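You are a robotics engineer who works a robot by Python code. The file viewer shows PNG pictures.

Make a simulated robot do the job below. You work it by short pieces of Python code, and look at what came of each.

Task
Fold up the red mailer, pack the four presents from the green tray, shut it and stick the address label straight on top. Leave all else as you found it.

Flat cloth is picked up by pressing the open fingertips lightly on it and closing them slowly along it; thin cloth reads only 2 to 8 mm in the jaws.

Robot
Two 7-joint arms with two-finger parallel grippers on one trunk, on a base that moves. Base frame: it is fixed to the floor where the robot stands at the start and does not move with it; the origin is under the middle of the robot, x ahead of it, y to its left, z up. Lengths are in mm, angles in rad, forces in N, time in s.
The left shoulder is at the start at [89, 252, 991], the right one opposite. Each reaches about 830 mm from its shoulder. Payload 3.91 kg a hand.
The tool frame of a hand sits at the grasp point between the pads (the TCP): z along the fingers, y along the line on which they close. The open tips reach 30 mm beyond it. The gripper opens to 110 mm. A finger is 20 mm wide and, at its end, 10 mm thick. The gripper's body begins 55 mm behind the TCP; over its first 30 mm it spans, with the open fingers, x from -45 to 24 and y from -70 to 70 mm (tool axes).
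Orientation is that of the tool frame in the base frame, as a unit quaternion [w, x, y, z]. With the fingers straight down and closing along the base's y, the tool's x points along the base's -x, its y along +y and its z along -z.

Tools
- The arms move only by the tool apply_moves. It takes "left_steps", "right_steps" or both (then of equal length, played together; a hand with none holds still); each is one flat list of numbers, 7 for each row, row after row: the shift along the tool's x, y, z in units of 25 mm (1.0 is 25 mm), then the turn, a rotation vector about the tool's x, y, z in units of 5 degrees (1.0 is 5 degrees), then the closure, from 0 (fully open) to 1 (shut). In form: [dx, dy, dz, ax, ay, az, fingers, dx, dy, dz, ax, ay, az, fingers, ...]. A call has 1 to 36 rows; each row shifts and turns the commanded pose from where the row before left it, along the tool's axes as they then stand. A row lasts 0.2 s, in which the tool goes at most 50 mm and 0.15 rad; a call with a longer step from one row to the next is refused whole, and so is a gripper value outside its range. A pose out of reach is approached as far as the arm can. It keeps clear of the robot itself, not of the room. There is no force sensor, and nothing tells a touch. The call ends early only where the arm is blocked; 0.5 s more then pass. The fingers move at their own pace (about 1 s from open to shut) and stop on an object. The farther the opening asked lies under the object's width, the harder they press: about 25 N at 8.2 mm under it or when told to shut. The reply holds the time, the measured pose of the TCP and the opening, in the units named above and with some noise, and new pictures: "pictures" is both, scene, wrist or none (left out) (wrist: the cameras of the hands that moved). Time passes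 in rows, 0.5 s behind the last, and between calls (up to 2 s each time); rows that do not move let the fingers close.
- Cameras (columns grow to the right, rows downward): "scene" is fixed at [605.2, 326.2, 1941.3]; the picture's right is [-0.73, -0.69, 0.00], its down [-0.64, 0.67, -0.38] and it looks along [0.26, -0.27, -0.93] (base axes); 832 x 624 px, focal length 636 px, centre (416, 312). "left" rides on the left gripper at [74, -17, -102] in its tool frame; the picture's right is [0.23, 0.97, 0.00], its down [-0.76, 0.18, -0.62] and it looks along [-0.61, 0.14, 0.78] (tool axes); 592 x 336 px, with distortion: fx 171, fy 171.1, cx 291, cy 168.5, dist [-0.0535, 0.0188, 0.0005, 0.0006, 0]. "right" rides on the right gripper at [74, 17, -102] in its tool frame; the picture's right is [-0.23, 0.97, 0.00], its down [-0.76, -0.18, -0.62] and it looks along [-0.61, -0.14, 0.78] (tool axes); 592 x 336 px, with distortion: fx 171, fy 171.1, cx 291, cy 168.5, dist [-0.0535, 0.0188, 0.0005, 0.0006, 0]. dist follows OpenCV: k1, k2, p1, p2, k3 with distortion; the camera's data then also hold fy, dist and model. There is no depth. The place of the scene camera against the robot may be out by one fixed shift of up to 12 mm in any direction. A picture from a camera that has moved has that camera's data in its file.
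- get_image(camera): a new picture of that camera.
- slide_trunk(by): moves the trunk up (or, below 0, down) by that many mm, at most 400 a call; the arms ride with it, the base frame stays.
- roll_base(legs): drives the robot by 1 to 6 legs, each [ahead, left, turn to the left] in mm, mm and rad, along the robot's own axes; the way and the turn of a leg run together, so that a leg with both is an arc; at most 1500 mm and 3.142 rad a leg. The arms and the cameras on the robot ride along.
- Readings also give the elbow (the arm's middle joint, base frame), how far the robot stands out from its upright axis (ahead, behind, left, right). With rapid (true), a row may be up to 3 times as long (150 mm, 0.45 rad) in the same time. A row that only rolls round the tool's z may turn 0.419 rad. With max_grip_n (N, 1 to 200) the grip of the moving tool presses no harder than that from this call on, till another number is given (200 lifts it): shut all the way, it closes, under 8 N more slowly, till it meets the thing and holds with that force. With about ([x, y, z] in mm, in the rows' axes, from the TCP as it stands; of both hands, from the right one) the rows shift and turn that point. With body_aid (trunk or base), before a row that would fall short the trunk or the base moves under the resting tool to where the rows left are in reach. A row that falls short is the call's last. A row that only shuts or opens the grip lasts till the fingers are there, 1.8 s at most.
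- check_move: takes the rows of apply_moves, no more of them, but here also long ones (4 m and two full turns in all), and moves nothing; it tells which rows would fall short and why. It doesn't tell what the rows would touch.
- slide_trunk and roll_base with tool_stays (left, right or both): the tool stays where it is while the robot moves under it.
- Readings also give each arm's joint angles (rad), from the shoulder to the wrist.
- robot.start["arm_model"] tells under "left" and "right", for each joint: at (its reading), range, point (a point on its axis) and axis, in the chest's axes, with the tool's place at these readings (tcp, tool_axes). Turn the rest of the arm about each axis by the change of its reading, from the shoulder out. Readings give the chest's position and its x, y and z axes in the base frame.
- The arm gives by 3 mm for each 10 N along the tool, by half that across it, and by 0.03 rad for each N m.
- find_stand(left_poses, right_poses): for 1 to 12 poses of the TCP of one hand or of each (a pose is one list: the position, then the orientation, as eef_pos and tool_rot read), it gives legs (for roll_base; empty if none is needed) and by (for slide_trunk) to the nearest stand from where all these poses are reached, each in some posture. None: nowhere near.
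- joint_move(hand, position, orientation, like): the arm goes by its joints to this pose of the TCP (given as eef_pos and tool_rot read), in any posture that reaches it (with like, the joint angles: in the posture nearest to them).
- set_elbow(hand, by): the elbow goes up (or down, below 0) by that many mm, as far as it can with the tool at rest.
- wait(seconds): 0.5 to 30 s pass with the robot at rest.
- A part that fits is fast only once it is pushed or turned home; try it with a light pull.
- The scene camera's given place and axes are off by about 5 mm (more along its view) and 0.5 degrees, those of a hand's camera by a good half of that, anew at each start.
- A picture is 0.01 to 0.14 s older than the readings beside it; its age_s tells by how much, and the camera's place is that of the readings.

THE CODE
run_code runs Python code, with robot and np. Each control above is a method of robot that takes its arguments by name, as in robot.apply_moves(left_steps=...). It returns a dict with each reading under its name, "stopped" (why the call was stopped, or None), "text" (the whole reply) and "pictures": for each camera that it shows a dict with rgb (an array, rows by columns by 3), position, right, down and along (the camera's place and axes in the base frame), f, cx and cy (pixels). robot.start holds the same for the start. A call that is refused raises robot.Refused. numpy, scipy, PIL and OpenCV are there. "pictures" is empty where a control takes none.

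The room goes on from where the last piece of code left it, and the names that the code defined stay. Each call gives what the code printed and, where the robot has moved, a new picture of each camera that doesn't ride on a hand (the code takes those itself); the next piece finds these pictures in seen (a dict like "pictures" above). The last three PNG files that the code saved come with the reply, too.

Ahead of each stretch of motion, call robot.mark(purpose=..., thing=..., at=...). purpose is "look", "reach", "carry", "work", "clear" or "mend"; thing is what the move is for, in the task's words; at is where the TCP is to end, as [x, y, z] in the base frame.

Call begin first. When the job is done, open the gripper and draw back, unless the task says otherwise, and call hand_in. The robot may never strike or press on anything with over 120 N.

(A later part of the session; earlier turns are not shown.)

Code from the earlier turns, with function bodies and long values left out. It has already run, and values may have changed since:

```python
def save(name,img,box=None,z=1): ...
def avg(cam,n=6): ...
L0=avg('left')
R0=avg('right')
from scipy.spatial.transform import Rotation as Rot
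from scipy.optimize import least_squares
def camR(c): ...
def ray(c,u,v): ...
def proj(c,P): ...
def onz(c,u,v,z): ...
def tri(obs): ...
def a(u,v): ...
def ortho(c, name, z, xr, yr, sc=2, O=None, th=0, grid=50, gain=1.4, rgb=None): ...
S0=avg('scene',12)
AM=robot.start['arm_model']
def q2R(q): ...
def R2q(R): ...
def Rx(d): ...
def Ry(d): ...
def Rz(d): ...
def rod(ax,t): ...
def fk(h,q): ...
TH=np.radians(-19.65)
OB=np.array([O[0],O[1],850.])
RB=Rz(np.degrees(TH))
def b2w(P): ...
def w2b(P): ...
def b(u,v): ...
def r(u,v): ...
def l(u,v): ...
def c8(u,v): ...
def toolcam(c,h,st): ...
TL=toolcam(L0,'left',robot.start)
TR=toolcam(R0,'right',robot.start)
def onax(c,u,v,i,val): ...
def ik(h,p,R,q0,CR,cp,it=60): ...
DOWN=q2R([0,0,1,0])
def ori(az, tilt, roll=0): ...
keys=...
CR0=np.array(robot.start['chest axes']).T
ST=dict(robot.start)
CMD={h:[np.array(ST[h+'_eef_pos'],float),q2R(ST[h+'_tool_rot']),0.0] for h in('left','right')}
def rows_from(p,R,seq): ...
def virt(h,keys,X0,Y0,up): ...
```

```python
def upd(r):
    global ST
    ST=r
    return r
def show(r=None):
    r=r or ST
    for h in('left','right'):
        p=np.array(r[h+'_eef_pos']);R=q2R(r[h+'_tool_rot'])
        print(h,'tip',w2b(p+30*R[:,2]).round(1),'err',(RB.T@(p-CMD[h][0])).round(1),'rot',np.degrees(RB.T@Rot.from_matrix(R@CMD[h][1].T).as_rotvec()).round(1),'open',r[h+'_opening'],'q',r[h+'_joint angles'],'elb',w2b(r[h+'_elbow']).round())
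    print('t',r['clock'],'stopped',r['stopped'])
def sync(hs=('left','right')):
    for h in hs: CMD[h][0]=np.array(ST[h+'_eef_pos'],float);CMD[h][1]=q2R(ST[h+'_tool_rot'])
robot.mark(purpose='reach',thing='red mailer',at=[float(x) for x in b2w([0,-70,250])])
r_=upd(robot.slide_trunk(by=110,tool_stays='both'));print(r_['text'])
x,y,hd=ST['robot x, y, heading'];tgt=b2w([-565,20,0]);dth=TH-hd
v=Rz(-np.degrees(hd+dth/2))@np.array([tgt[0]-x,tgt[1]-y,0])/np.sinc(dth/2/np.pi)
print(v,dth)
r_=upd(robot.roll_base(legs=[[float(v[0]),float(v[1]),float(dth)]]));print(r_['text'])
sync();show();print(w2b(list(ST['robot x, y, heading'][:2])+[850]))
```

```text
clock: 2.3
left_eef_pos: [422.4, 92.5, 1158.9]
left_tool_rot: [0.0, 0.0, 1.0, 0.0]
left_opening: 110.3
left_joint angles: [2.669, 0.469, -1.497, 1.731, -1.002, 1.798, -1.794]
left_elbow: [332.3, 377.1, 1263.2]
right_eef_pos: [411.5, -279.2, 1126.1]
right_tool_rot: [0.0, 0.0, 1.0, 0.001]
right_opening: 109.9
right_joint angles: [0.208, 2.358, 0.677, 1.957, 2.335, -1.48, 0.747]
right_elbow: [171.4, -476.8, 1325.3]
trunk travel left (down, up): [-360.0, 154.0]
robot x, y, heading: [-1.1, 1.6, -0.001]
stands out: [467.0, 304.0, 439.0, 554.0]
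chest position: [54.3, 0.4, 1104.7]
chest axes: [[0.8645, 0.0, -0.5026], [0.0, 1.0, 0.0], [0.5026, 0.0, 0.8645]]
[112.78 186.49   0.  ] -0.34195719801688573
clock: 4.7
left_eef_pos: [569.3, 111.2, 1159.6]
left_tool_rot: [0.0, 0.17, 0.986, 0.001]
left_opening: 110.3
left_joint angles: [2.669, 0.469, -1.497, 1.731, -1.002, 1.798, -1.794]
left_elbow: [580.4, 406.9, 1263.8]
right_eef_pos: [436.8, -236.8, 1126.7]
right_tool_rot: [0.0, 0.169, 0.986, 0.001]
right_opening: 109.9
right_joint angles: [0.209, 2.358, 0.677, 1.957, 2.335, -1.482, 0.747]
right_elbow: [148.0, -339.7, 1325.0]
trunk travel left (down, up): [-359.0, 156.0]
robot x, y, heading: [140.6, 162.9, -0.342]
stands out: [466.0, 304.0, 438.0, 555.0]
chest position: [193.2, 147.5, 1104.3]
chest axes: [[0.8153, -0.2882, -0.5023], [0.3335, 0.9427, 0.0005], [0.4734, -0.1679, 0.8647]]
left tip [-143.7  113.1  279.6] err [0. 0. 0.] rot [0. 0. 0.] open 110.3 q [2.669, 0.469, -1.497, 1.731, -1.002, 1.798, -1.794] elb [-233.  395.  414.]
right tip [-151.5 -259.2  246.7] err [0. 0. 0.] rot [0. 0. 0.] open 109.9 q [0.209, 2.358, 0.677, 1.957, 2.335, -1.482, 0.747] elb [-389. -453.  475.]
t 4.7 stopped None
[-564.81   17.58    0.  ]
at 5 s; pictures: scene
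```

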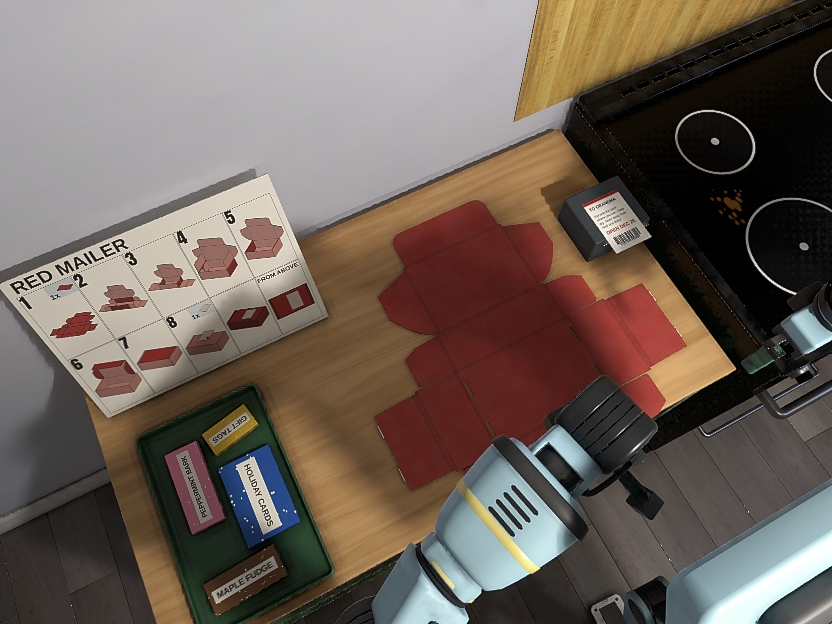

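```python
from scipy.spatial.transform import Slerp
from scipy.interpolate import PchipInterpolator
def cur(h):
    p,R,g=CMD[h]; return (w2b(p+30*R[:,2]),RB.T@R,g)
def plan(h,wps,v=35,w=6.5,n=None,ease=True):
    # wps: (tip in box frame, R in box frame, closure); smooth path through them
    W=[cur(h)]+[(np.array(t,float),R,g) for t,R,g in wps]
    s=[0]
    for A,B in zip(W,W[1:]):
        ang=np.degrees(Rot.from_matrix(A[1].T@B[1]).magnitude())
        d=np.linalg.norm((B[0]-30*B[1][:,2])-(A[0]-30*A[1][:,2]))
        s.append(s[-1]+max(d/v,ang/w,abs(B[2]-A[2])*4,0.05))
    s=np.array(s)
    N=n or int(np.ceil(s[-1]*(1.15 if ease else 1)+(0.5 if ease else 0)))
    u=np.arange(1,N+1)/N
    if ease and N>2:
        vel=np.ones(N);vel[0]=.6;vel[-1]=.45
        if N>6: vel[-2]=.8
        u=np.cumsum(vel)/vel.sum()
    u=np.clip(u*s[-1],0,s[-1])
    P=PchipInterpolator(s,np.array([x[0] for x in W]))(u)
    Rs=Slerp(s,Rot.from_matrix([x[1] for x in W]))(u).as_matrix()
    G=np.interp(u,s,[x[2] for x in W])
    return [(P[i],Rs[i],G[i]) for i in range(N)]
def toworld(seq): return [(b2w(t-30*R[:,2]),RB@R,g) for t,R,g in seq]
def mk(L=None,R=None,**kw):
    d={h:w_ for h,w_ in(('left',L),('right',R)) if w_}
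    ps={h:plan(h,w_,**kw) for h,w_ in d.items()}
    N=max(len(p) for p in ps.values());kw=dict(kw,n=N)
    return {h:plan(h,w_,**kw) for h,w_ in d.items()}
def check(ps):
    N=len(next(iter(ps.values())));k=int(np.ceil(N/36));idx=list(range(N-1,-1,-k))[::-1]
    return robot.check_move(**{h+'_steps':rows_from(CMD[h][0],CMD[h][1],toworld([p[i] for i in idx])) for h,p in ps.items()})['text']
LOG=[]
def run(ps,force=False,quiet=False,**kw):
    t=check(ps)
    if 'every row is in reach' not in t and not force: print('NOT RUN:',t);return False
    N=len(next(iter(ps.values())))
    for i in range(0,N,36):
        ws={h:toworld(p[i:i+36]) for h,p in ps.items()}
        r=upd(robot.apply_moves(**{h+'_steps':rows_from(CMD[h][0],CMD[h][1],w_) for h,w_ in ws.items()},**kw))
        for h,w_ in ws.items(): CMD[h]=list(w_[-1])
        LOG.append(r['text'])
        if r['stopped']: print('STOPPED',r['text']);show();return False
    if not quiet: show()
    return True
def mark(p,thing,tip,R=None):
    t=np.array(tip,float)-30*(R[:,2] if R is not None else np.array([0,0,-1.]))
    robot.mark(purpose=p,thing=thing,at=[float(x) for x in b2w(t)])
PIC=[]
def pics(z=2.4,gain=1.4,cams=('left','right'),n=3):
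    d={c:avg(c,n) for c in ('scene','left','right')};d['st']=dict(ST);PIC.append(d)
    for c,f in zip(cams,'abc'): save(f+'.png',np.clip(d[c]['rgb']*gain,0,255).astype(np.uint8),z=z)
    return d
RH=ori(90,20);RF=ori(0,40)
mark('reach','front wall of the red mailer',[-175,40,25],RF)
ps=mk(L=[([-175,40,25],RF,1)],R=[([10,-70,30],RH,1)])
print(len(ps['left']));run(ps);d=pics()
```

```text
12
NOT RUN: right hand would fall short: row 11, 12 (row 11: joint 2 at its end (1 is at the shoulder); short by 5.0 mm and 0.0 rad; another posture of the arm reaches the last pose; with body_aid the robot looks for a place from which the rows are in reach)
at 5 s; pictures: scene, a.png, b.png
```

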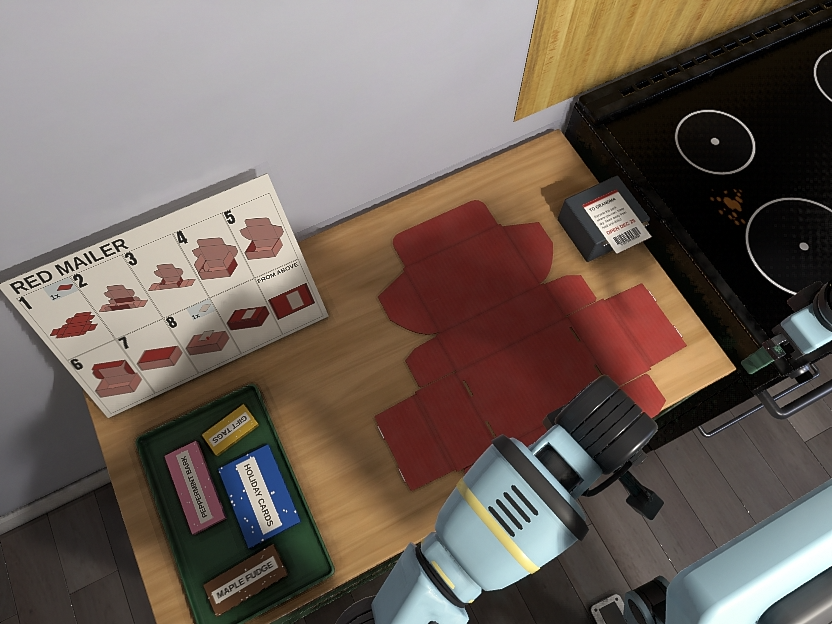

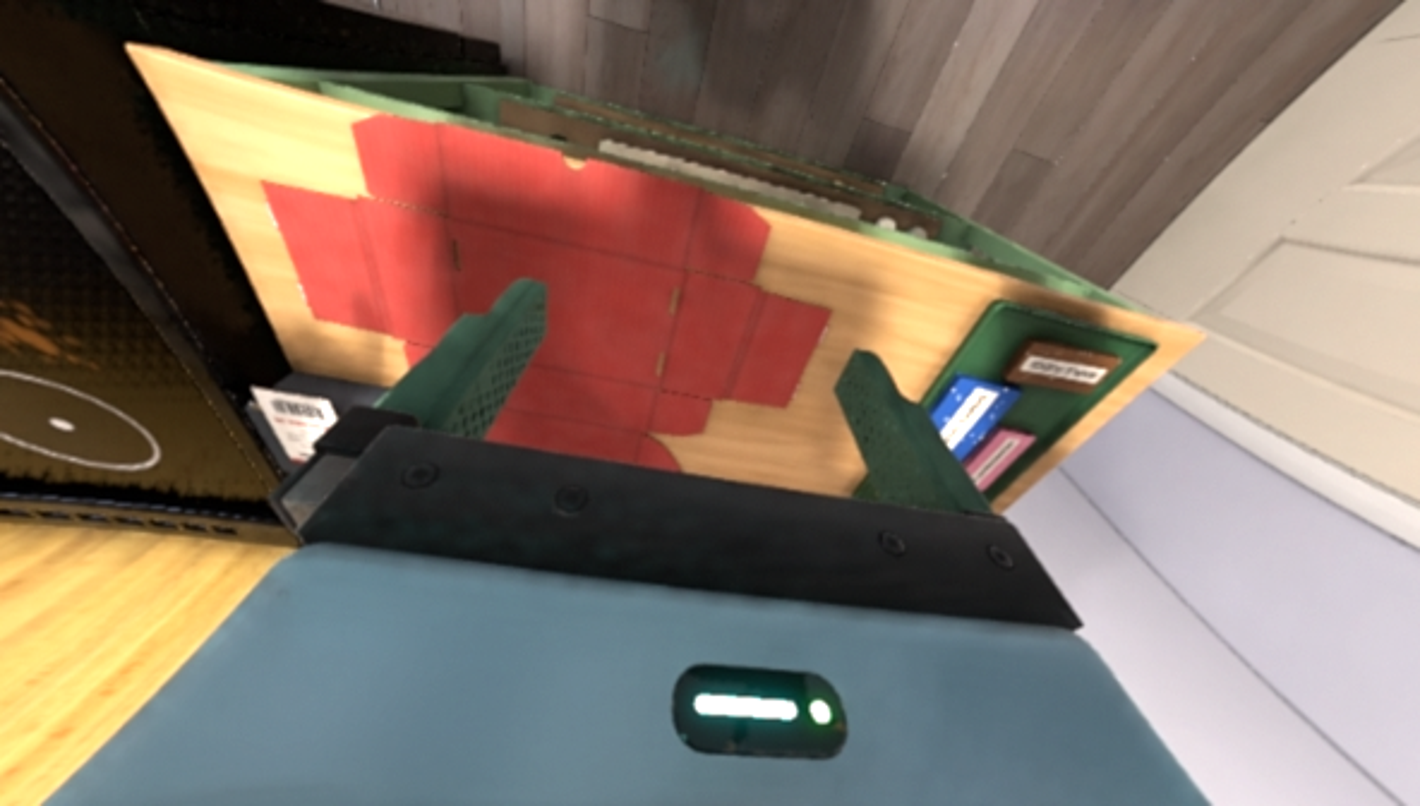

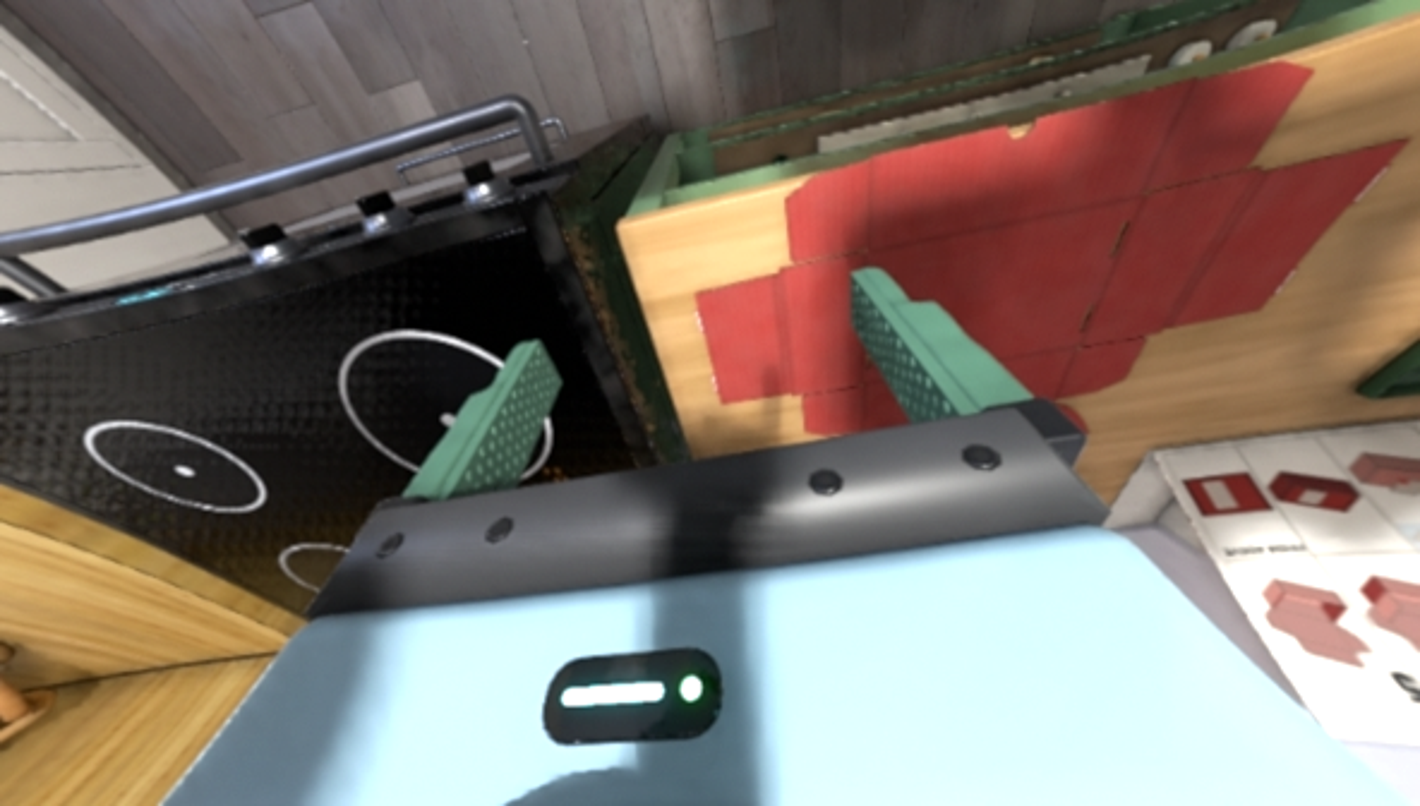

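```python
def chest():
    return RB.T@np.array(ST['chest axes']).T,w2b(ST['chest position'])
CRb,cpb=chest()
rng=np.random.default_rng(0)
def sols(h,t,R,n=40,dX=0,dY=0):
    CRb,cpb=chest();cpb=cpb+np.array([dX,dY,0])
    rg=np.array(AM[h]['range']);out=[]
    for i in range(n):
        q,e,pts=ik(h,np.array(t)-30*R[:,2],R,rng.uniform(rg[:,0],rg[:,1]),CRb,cpb,80)
        if e<2 and not any(np.abs(q-o[0]).max()<.5 for o in out): out.append((q,pts[3]))
    return out
for q,e in sols('right',[10,-70,60],RH): print(q,e)
print()
for q,e in sols('left',[10,105,60],ori(-90,20)): print(q,e)
```

```text
[ 2.04  0.54 -1.42  1.5  -1.42  1.4  -2.19] [-191.43 -376.52  232.52]
[ 1.95  0.52 -1.27  1.5   1.62 -1.5   0.96] [-191.16 -371.62  207.08]

[ 2.03  0.51 -1.4   1.48  1.7  -1.42  0.95] [-190.16  411.83  228.07]
[ 2.03  0.52 -1.4   1.48 -1.44  1.42 -2.19] [-190.18  411.88  228.23]
at 5 s; pictures: none, as the robot has not moved
```

```python
qa=np.array(ST['right_joint angles']);qb,e,_=ik('right',np.array([0,-90,110])-30*RH[:,2],RH,[1.95,.52,-1.27,1.5,1.62,-1.5,.96],CRb,cpb);print(qb,e)
bad=False
for u in np.linspace(0,1,7):
    p,R,pts,_=fk('right',qa+(qb-qa)*u);t=CRb@(p+30*R[:,2])+cpb;print(t.round(),(CRb@pts[3]+cpb).round());bad|=t[2]<60
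def jmove(h,t,R,like=None):
    p=b2w(np.array(t,float)-30*R[:,2]);kw=dict(like=[float(x) for x in like]) if like is not None else {}
    r=upd(robot.joint_move(hand=h,position=[float(x) for x in p],orientation=[float(x) for x in R2q(RB@R)],**kw))
    CMD[h][0]=p;CMD[h][1]=RB@R;show();return r
if not bad:
    mark('reach','floor of the red mailer',[10,-70,30],RH)
    jmove('right',[0,-90,110],RH,qb)
    mark('reach','front wall of the red mailer',[-175,40,25],RF)
    ps=mk(L=[([-175,40,25],RF,1)],R=[([10,-70,30],RH,1)])
    run(ps);d=pics()
```

```text
[ 2.09  0.59 -1.35  1.54  1.76 -1.5   0.97] 1.0392846683580616e-13
[-151. -259.  247.] [-392. -453.  473.]
[-145. -374.  252.] [-463. -520.  410.]
[-138. -430.  203.] [-483. -557.  316.]
[-103. -407.  138.] [-444. -561.  227.]
[ -52. -315.  100.] [-361. -531.  178.]
[ -15. -194.   96.] [-268. -472.  187.]
[  0. -90. 110.] [-199. -392.  250.]
left tip [-142.9  114.6  280.2] err [0.8 1.4 0.6] rot [0. 0. 0.] open 110.3 q [2.674, 0.468, -1.496, 1.726, -1.0, 1.801, -1.794] elb [-231.  398.  415.]
right tip [ -0.4 -89.8 108.7] err [-0.3  0.1 -1.3] rot [0.1 0.1 0.1] open 109.9 q [2.056, 0.581, -1.285, 1.538, 1.73, -1.546, 0.97] elb [-197. -390.  239.]
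t 9.5 stopped None
left tip [-174.2   41.2   24.8] err [ 0.8  1.2 -0.2] rot [-0.2  0.1  0.1] open 0.0 q [2.417, 0.082, -1.977, 2.375, -2.143, 1.557, -0.766] elb [-175.  272.  341.]
right tip [ 10.  -71.   30.2] err [ 0.1 -0.9  0.2] rot [-0.3  0.1  0.2] open 0.0 q [1.927, 0.532, -1.339, 1.499, 1.618, -1.424, 0.937] elb [-194. -376.  204.]
t 11.8 stopped None
at 12 s; pictures: scene, a.png, b.png
```

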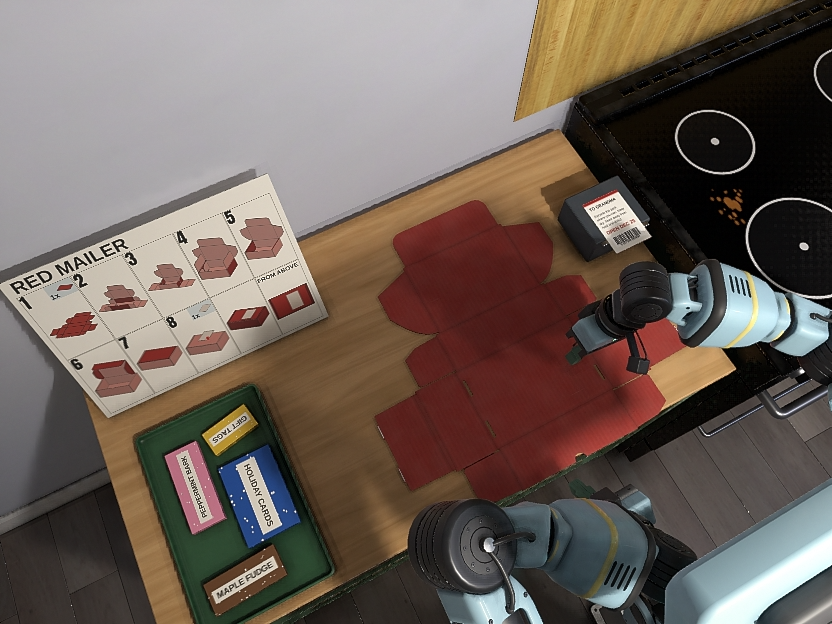

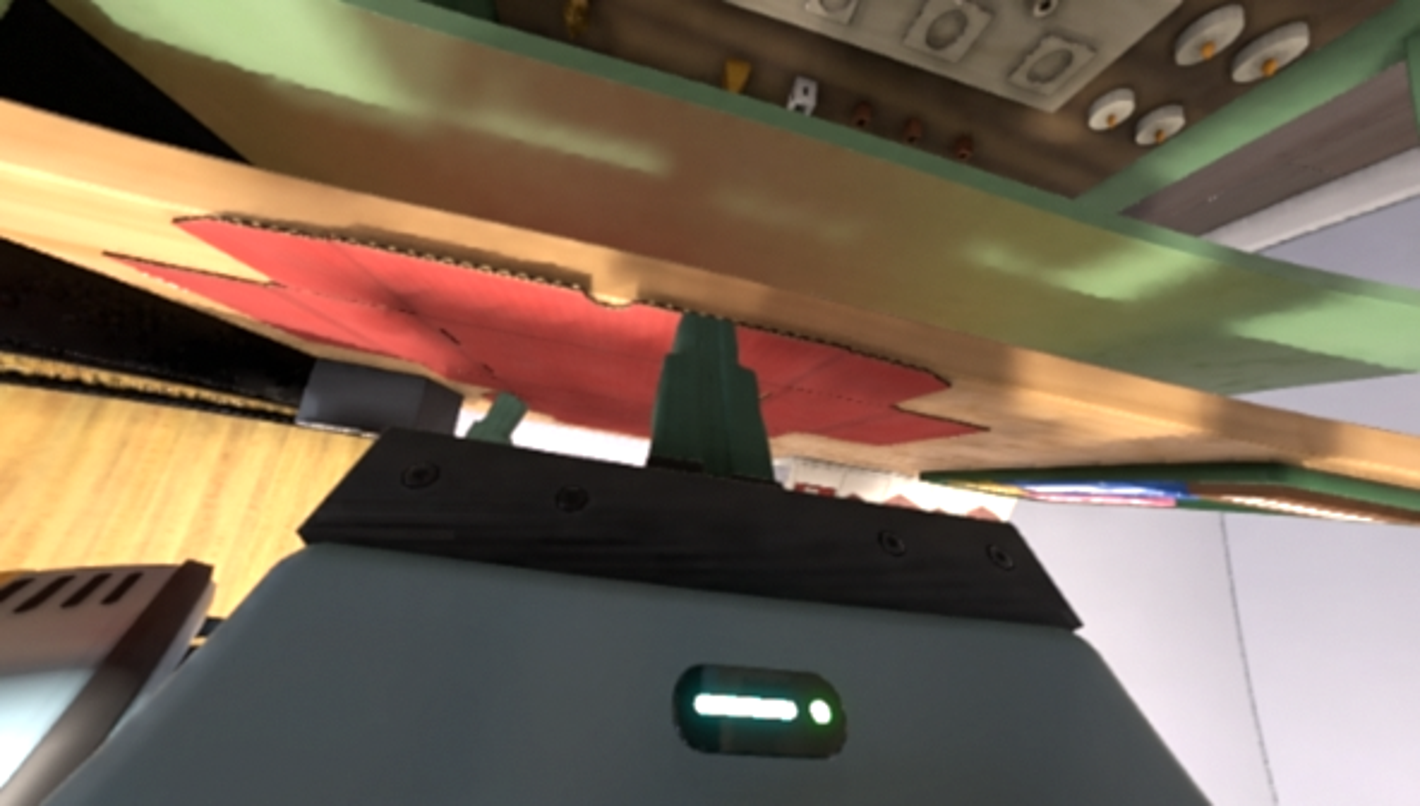

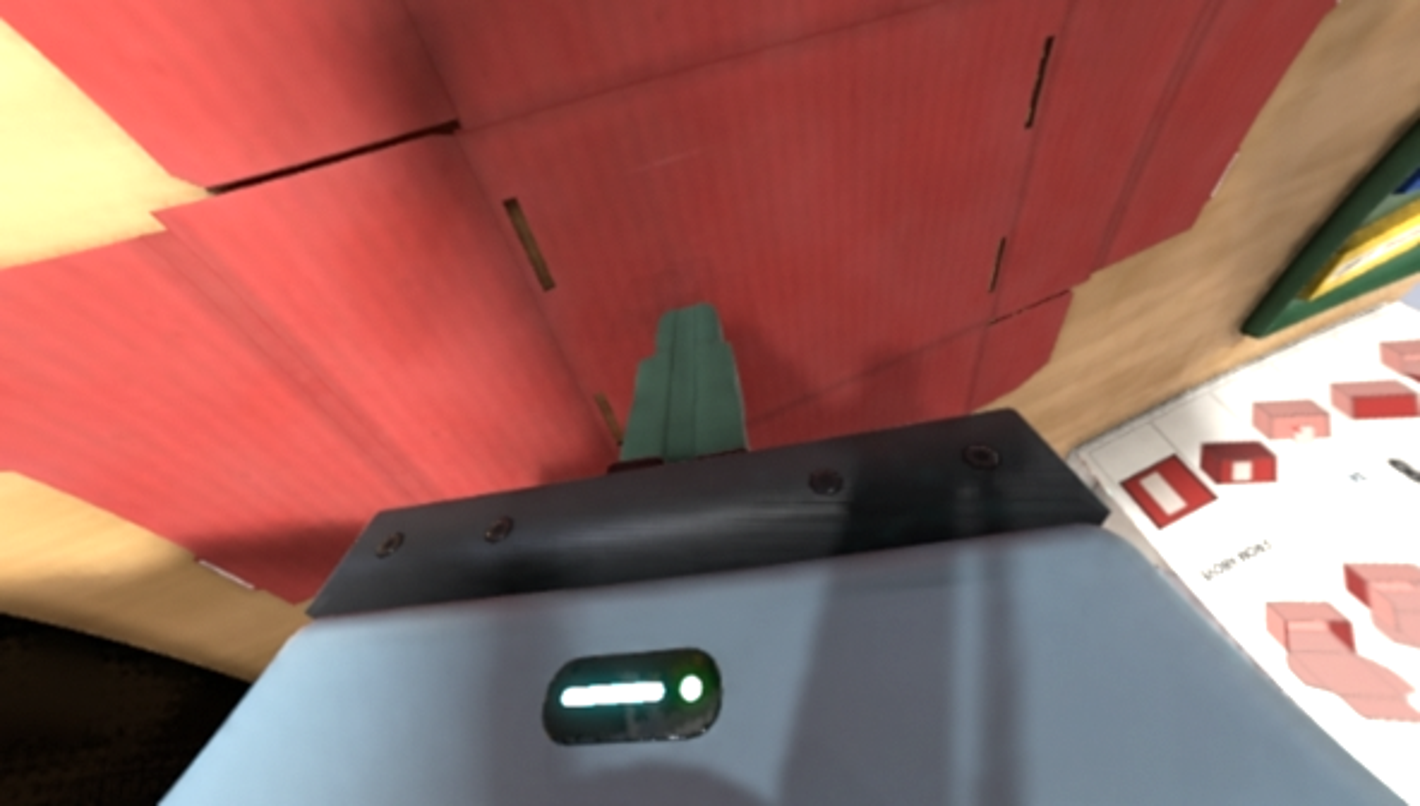

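```python
OBS=[]
def add(c,name,z,lst,off=(0,0)):
    for P,(u,v) in lst: OBS.append((c,name,P,(off[0]+u/z,off[1]+v/z)))
add(PIC[0]['left'],'left',2.4,[((-70,-280),(262,181)),((70,-280),(315,318)),((-137,-186),(352,124)),((-137,186),(770,225)),((-70,280),(831,310)),((70,280),(787,407)),((137,186),(704,433)),((-41,111),(674,301)),((41,111),(660,366)),((-41,-111),(456,254)),((-147,-335),(125,43))])
add(PIC[0]['right'],'right',2.4,[((-70,-280),(695,294)),((70,-280),(722,403)),((-137,-186),(786,200)),((-137,186),(1313,70)),((-70,280),(1408,139)),((70,280),(1261,309)),((-41,111),(1121,240)),((41,111),(1088,314)),((137,-186),(805,432)),((-147,-335),(617,222))])
add(PIC[1]['left'],'left',2.4,[((-137,-186),(173,221)),((-137,186),(950,385)),((-70,-280),(103,254)),((-70,280),(990,429))])
add(PIC[1]['right'],'right',2.4,[((-77,-197),(151,212)),((-41,-111),(529,244)),((-41,111),(1040,82)),((41,111),(998,265)),((70,-280),(296,604)),((70,280),(1191,229)),((77,197),(1091,277)),((137,186),(1051,361))])
add(S0,'scene',4,[((-70,-280),(1306,742)),((70,-280),(1130,492)),((-70,280),(210,1323)),((70,280),(58,1028)),((-137,186),(478,1364)),((-137,-186),(1224,962)),((137,186),(181,803)),((137,-186),(885,460)),((-41,-111),(958,848)),((41,-111),(860,697)),((-41,111),(523,1075)),((41,111),(432,911)),((-147,-335),(1505,835)),((-77,-197),(1165,838)),((77,197),(220,932))],(360,160))
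add(L0,'left',5,[((-70,-280),(292,367)),((70,-280),(288,607)),((-137,-186),(537,351)),((-137,186),(1223,723)),((-70,280),(1280,862)),((-147,-335),(110,85))],(60,10))
add(R0,'right',5,[((-70,-280),(182,277)),((70,-280),(148,507)),((-137,-186),(417,160)),((-137,186),(1162,262)),((-70,280),(1210,401)),((70,280),(1012,585)),((-147,-335),(80,86))],(260,70))
FO=[(TL,'left',(9.5,0,30),(708,315)),(TR,'right',(9.5,0,30),(686,308)),(TL,'left',(9.5,-55,30),(547,285)),(TL,'left',(9.5,55,30),(857,350)),(TR,'right',(9.5,55,30),(851,272)),(TR,'right',(9.5,-55,30),(541,339))]
CAL={k:np.zeros(6) for k in('scene','left','right')}
def corr(c,name,cal=None):
    e=(cal or CAL)[name];M=camR(c);d=dict(c);d['position']=c['position']+M@e[:3];M=M@Rot.from_rotvec(np.radians(e[3:])).as_matrix()
    d['right'],d['down'],d['along']=M.T;return d
names=sorted({o[2] for o in OBS})
def model(x):
    cal={'scene':x[:6],'left':x[6:12],'right':x[12:18]};pose=x[18:23];dp=x[23:].reshape(-1,3)
    W={n:b2w(Rz(pose[3])@(np.array([n[0]*(1+pose[4]/100),n[1]*(1+pose[4]/100),0.])+dp[i])+pose[:3]) for i,n in enumerate(names)}
    return cal,pose,dp,W
def res(x):
    cal,pose,dp,W=model(x);r=[]
    for c,nm,P,uv in OBS: r+=list((proj(corr(c,nm,cal),W[P])[0]-uv)/.6)
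    for c,nm,P,uv in FO: r+=list((proj(corr(c,nm,cal),P)[0]-np.array(uv)/2.4)/1.0)
    r+=list(x[:6]/[8,8,10,.5,.5,.5])+list(x[6:18]/np.tile([3,3,3,.35,.35,.35],2))
    for i,n in enumerate(names): r+=list(dp[i]/([3,3,3] if n[1]==-335 else [.7,.7,2.5] if abs(n[1])==280 else [.7,.7,.5]))
    return np.array(r)
sol=least_squares(res,np.zeros(23+3*len(names)),loss='soft_l1');cal,pose,dp,W=model(sol.x)
print(cal,pose,np.sqrt(np.mean(sol.fun**2)));print(np.sqrt(np.diag(np.linalg.inv(sol.jac.T@sol.jac)))[18:23])
for n in names: print(n,w2b(W[n]))
CAL=cal
save('a.png',np.clip(PIC[1]['left']['rgb']*1.3,0,255).astype(np.uint8),(30,60,300,180),z=6)
save('b.png',np.clip(PIC[1]['left']['rgb']*1.3,0,255).astype(np.uint8),(230,90,460,210),z=7)
```

```text
{'scene': array([-1.79, -6.92, -1.85,  0.31, -0.05,  0.53]), 'left': array([ 0.43,  0.22,  1.73, -0.23, -0.61,  0.09]), 'right': array([-1.03,  2.33,  1.15, -0.26,  0.18,  0.21])} [11.82 -2.43  3.22 -0.33  0.28] 0.8686609869410105
[0.78 0.92 0.82 0.14 0.27]
(-147, -335) [-138.02 -336.32   -0.98]
(-137, -186) [-126.65 -187.97    2.91]
(-137, 186) [-124.3   184.51    3.01]
(-77, -197) [ -66.41 -199.5     3.19]
(-70, -280) [ -60.66 -282.9     2.77]
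(-70, 280) [-56.52 277.29   2.59]
(-41, -111) [ -29.63 -113.87    3.22]
(-41, 111) [-28.33 109.51   3.57]
(41, -111) [  52.12 -114.13    3.23]
(41, 111) [ 53.45 108.95   3.42]
(70, -280) [  80.64 -283.54    2.95]
(70, 280) [ 83.87 278.     2.74]
(77, 197) [ 89.82 195.14   3.23]
(137, -186) [ 147.96 -190.14    3.22]
(137, 186) [150.06 183.89   3.34]
at 12 s; pictures: a.png, b.png
```

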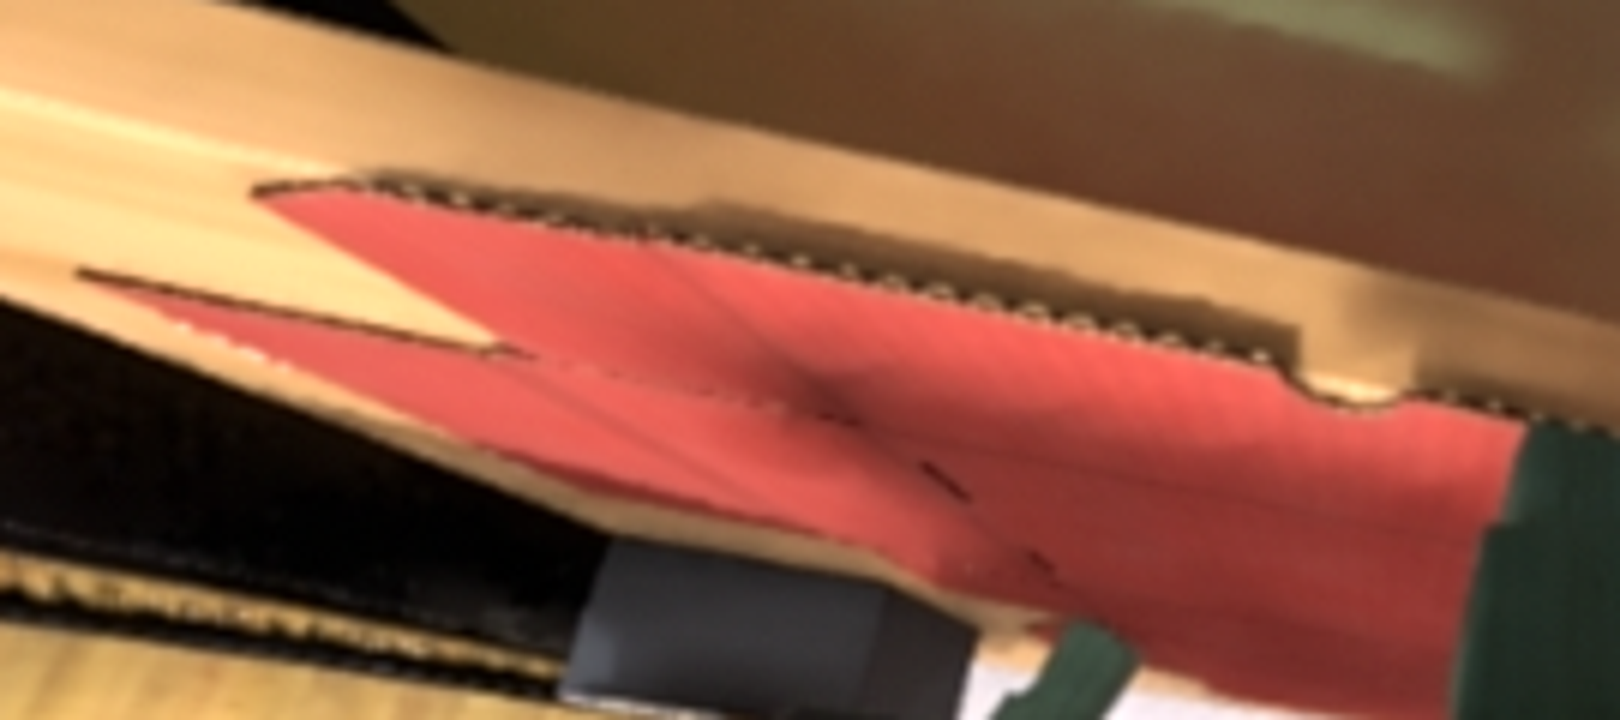

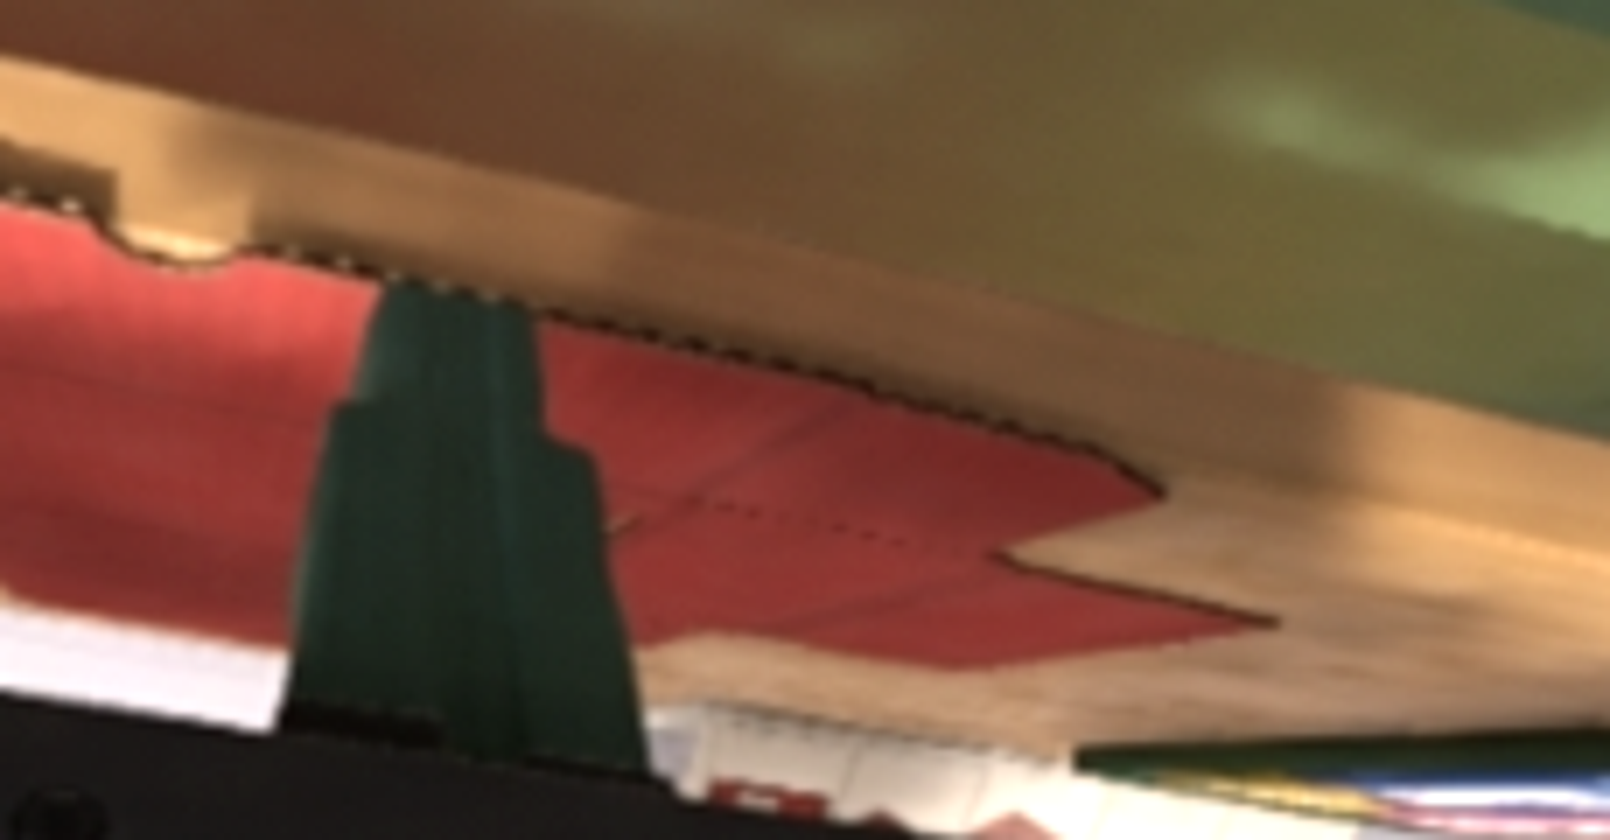

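```python
def reframe(dx,dy,dyaw):
    global OB,TH,RB
    OB=b2w([dx,dy,0]);TH=TH+np.radians(dyaw);RB=Rz(np.degrees(TH))
reframe(11.8,-2.4,-0.33);OB0=OB.copy();TH0=TH
def pics(z=2.4,gain=1.4,cams=('left','right'),n=3):
    d={c:corr(avg(c,n),c) for c in ('scene','left','right')};d['st']=dict(ST);PIC.append(d)
    for c,f in zip(cams,'abc'): save(f+'.png',np.clip(d[c]['rgb']*gain,0,255).astype(np.uint8),z=z)
    return d
RH=ori(90,20);RF=ori(0,40);nF=-RF[:,0]
def CF(X,z,Y=40): return (np.array([X,Y,z])-9.5*nF,RF,1)
def arcF(phi,r): return CF(-76-r*np.cos(np.radians(phi)),1.5+r*np.sin(np.radians(phi)))
mark('reach','front wall of the red mailer',CF(-150.5,-10)[0],RF)
ps=mk(L=[CF(-163,-6),CF(-150.5,-10)],R=[([0,-68,12],RH,1),([0,-68,3],RH,1)],v=14)
run(ps);d=pics()
```

```text
left tip [-155.6   41.3  -16. ] err [2.2 1.3 0.1] rot [-0.2  0.1  0.3] open 0.0 q [2.363, 0.08, -2.089, 2.272, -2.257, 1.47, -0.799] elb [-181.  274.  315.]
right tip [  0.3 -68.3   5.8] err [ 0.2 -0.3  2.8] rot [-0.1 -0.1 -0. ] open 0.0 q [1.908, 0.534, -1.37, 1.492, 1.602, -1.375, 0.93] elb [-206. -372.  192.]
t 13.2 stopped None
at 13 s; pictures: scene, a.png, b.png
```

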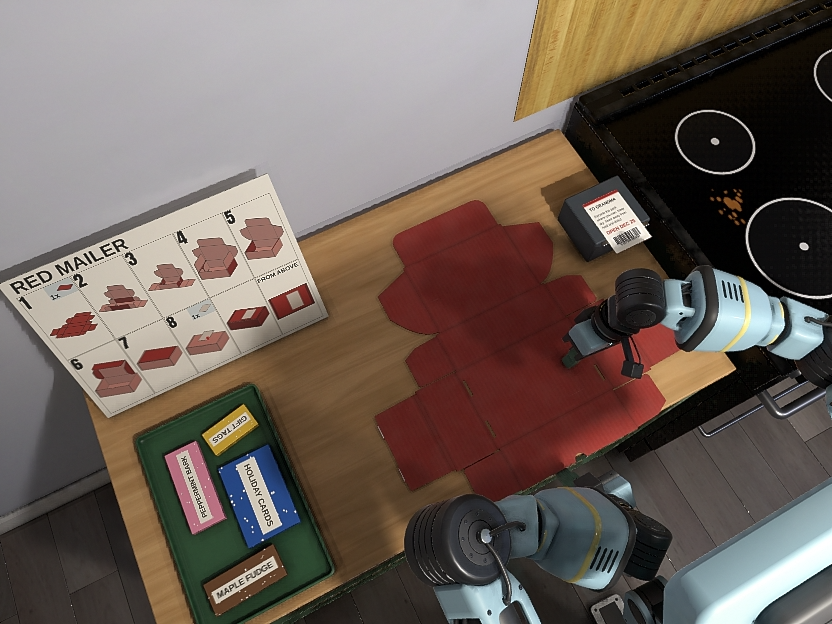

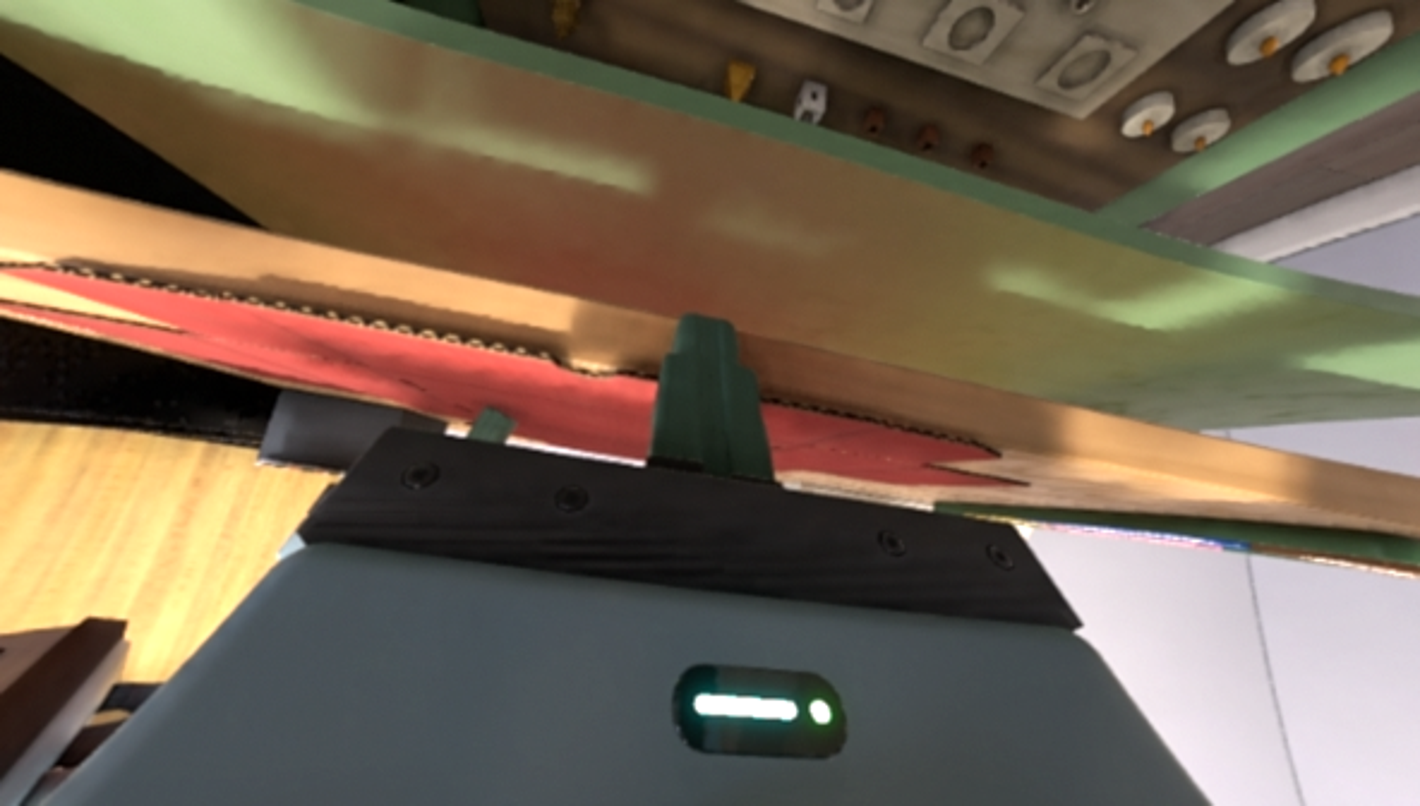

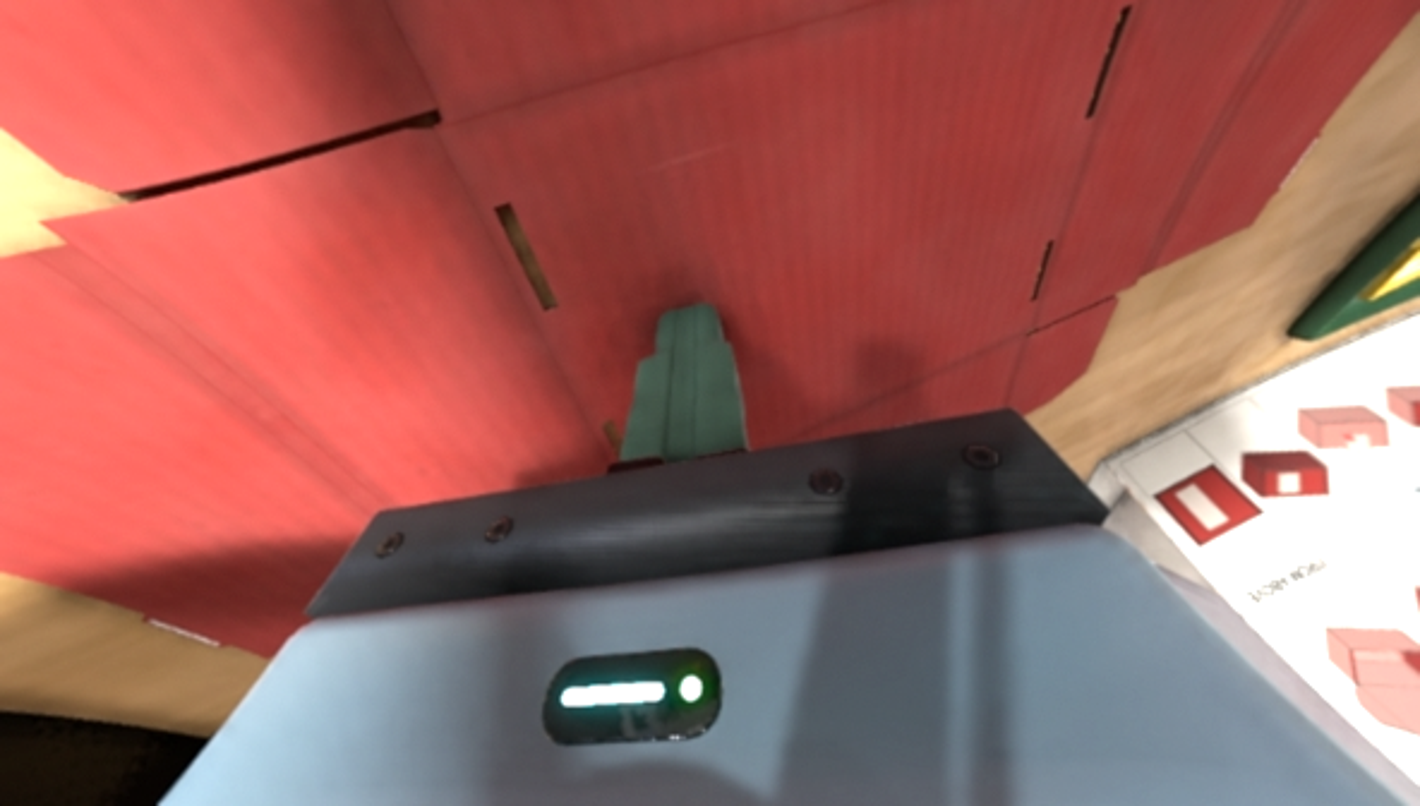

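```python
CMD['left'][0]=CMD['left'][0]+RB@np.array([1.4,1.3,0])
mark('work','front wall of the red mailer',arcF(110,58)[0],RF)
ps=mk(L=[CF(-150,0),CF(-149,9)]+[arcF(p,r) for p,r in((15,72),(30,68),(50,64),(70,61),(90,59),(108,58))],v=13)
run(ps);d1=pics()
ps=mk(L=[arcF(85,62),arcF(62,70)],v=20)
run(ps);d=pics()
save('c.png',np.clip(d1['scene']['rgb']*1.5,0,255).astype(np.uint8),(380,280,720,560),z=4)
```

```text
left tip [-66.2  40.1  51.2] err [-0.8  0.4  0.7] rot [-0.4  0.1 -0.3] open 0.0 q [2.468, 0.213, -2.005, 2.072, -2.11, 1.302, -1.147] elb [-194.  319.  354.]
right tip [  2.7 -67.4   4.9] err [2.5 0.6 1.9] rot [ 0.  -0.3 -0.2] open 0.0 q [1.899, 0.532, -1.374, 1.487, 1.595, -1.365, 0.927] elb [-201. -374.  191.]
t 16.3 stopped None
left tip [-116.6   40.4   56.5] err [-0.4  0.5 -0.7] rot [-0.3  0.1  0. ] open 0.0 q [2.487, 0.19, -1.967, 2.213, -2.094, 1.401, -1.018] elb [-194.  310.  361.]
right tip [  2.5 -67.6   4.9] err [2.3 0.4 1.9] rot [ 0.1 -0.3 -0.1] open 0.0 q [1.899, 0.532, -1.374, 1.487, 1.597, -1.367, 0.927] elb [-201. -374.  191.]
t 17.5 stopped None
at 17 s; pictures: scene, a.png, b.png, c.png
```

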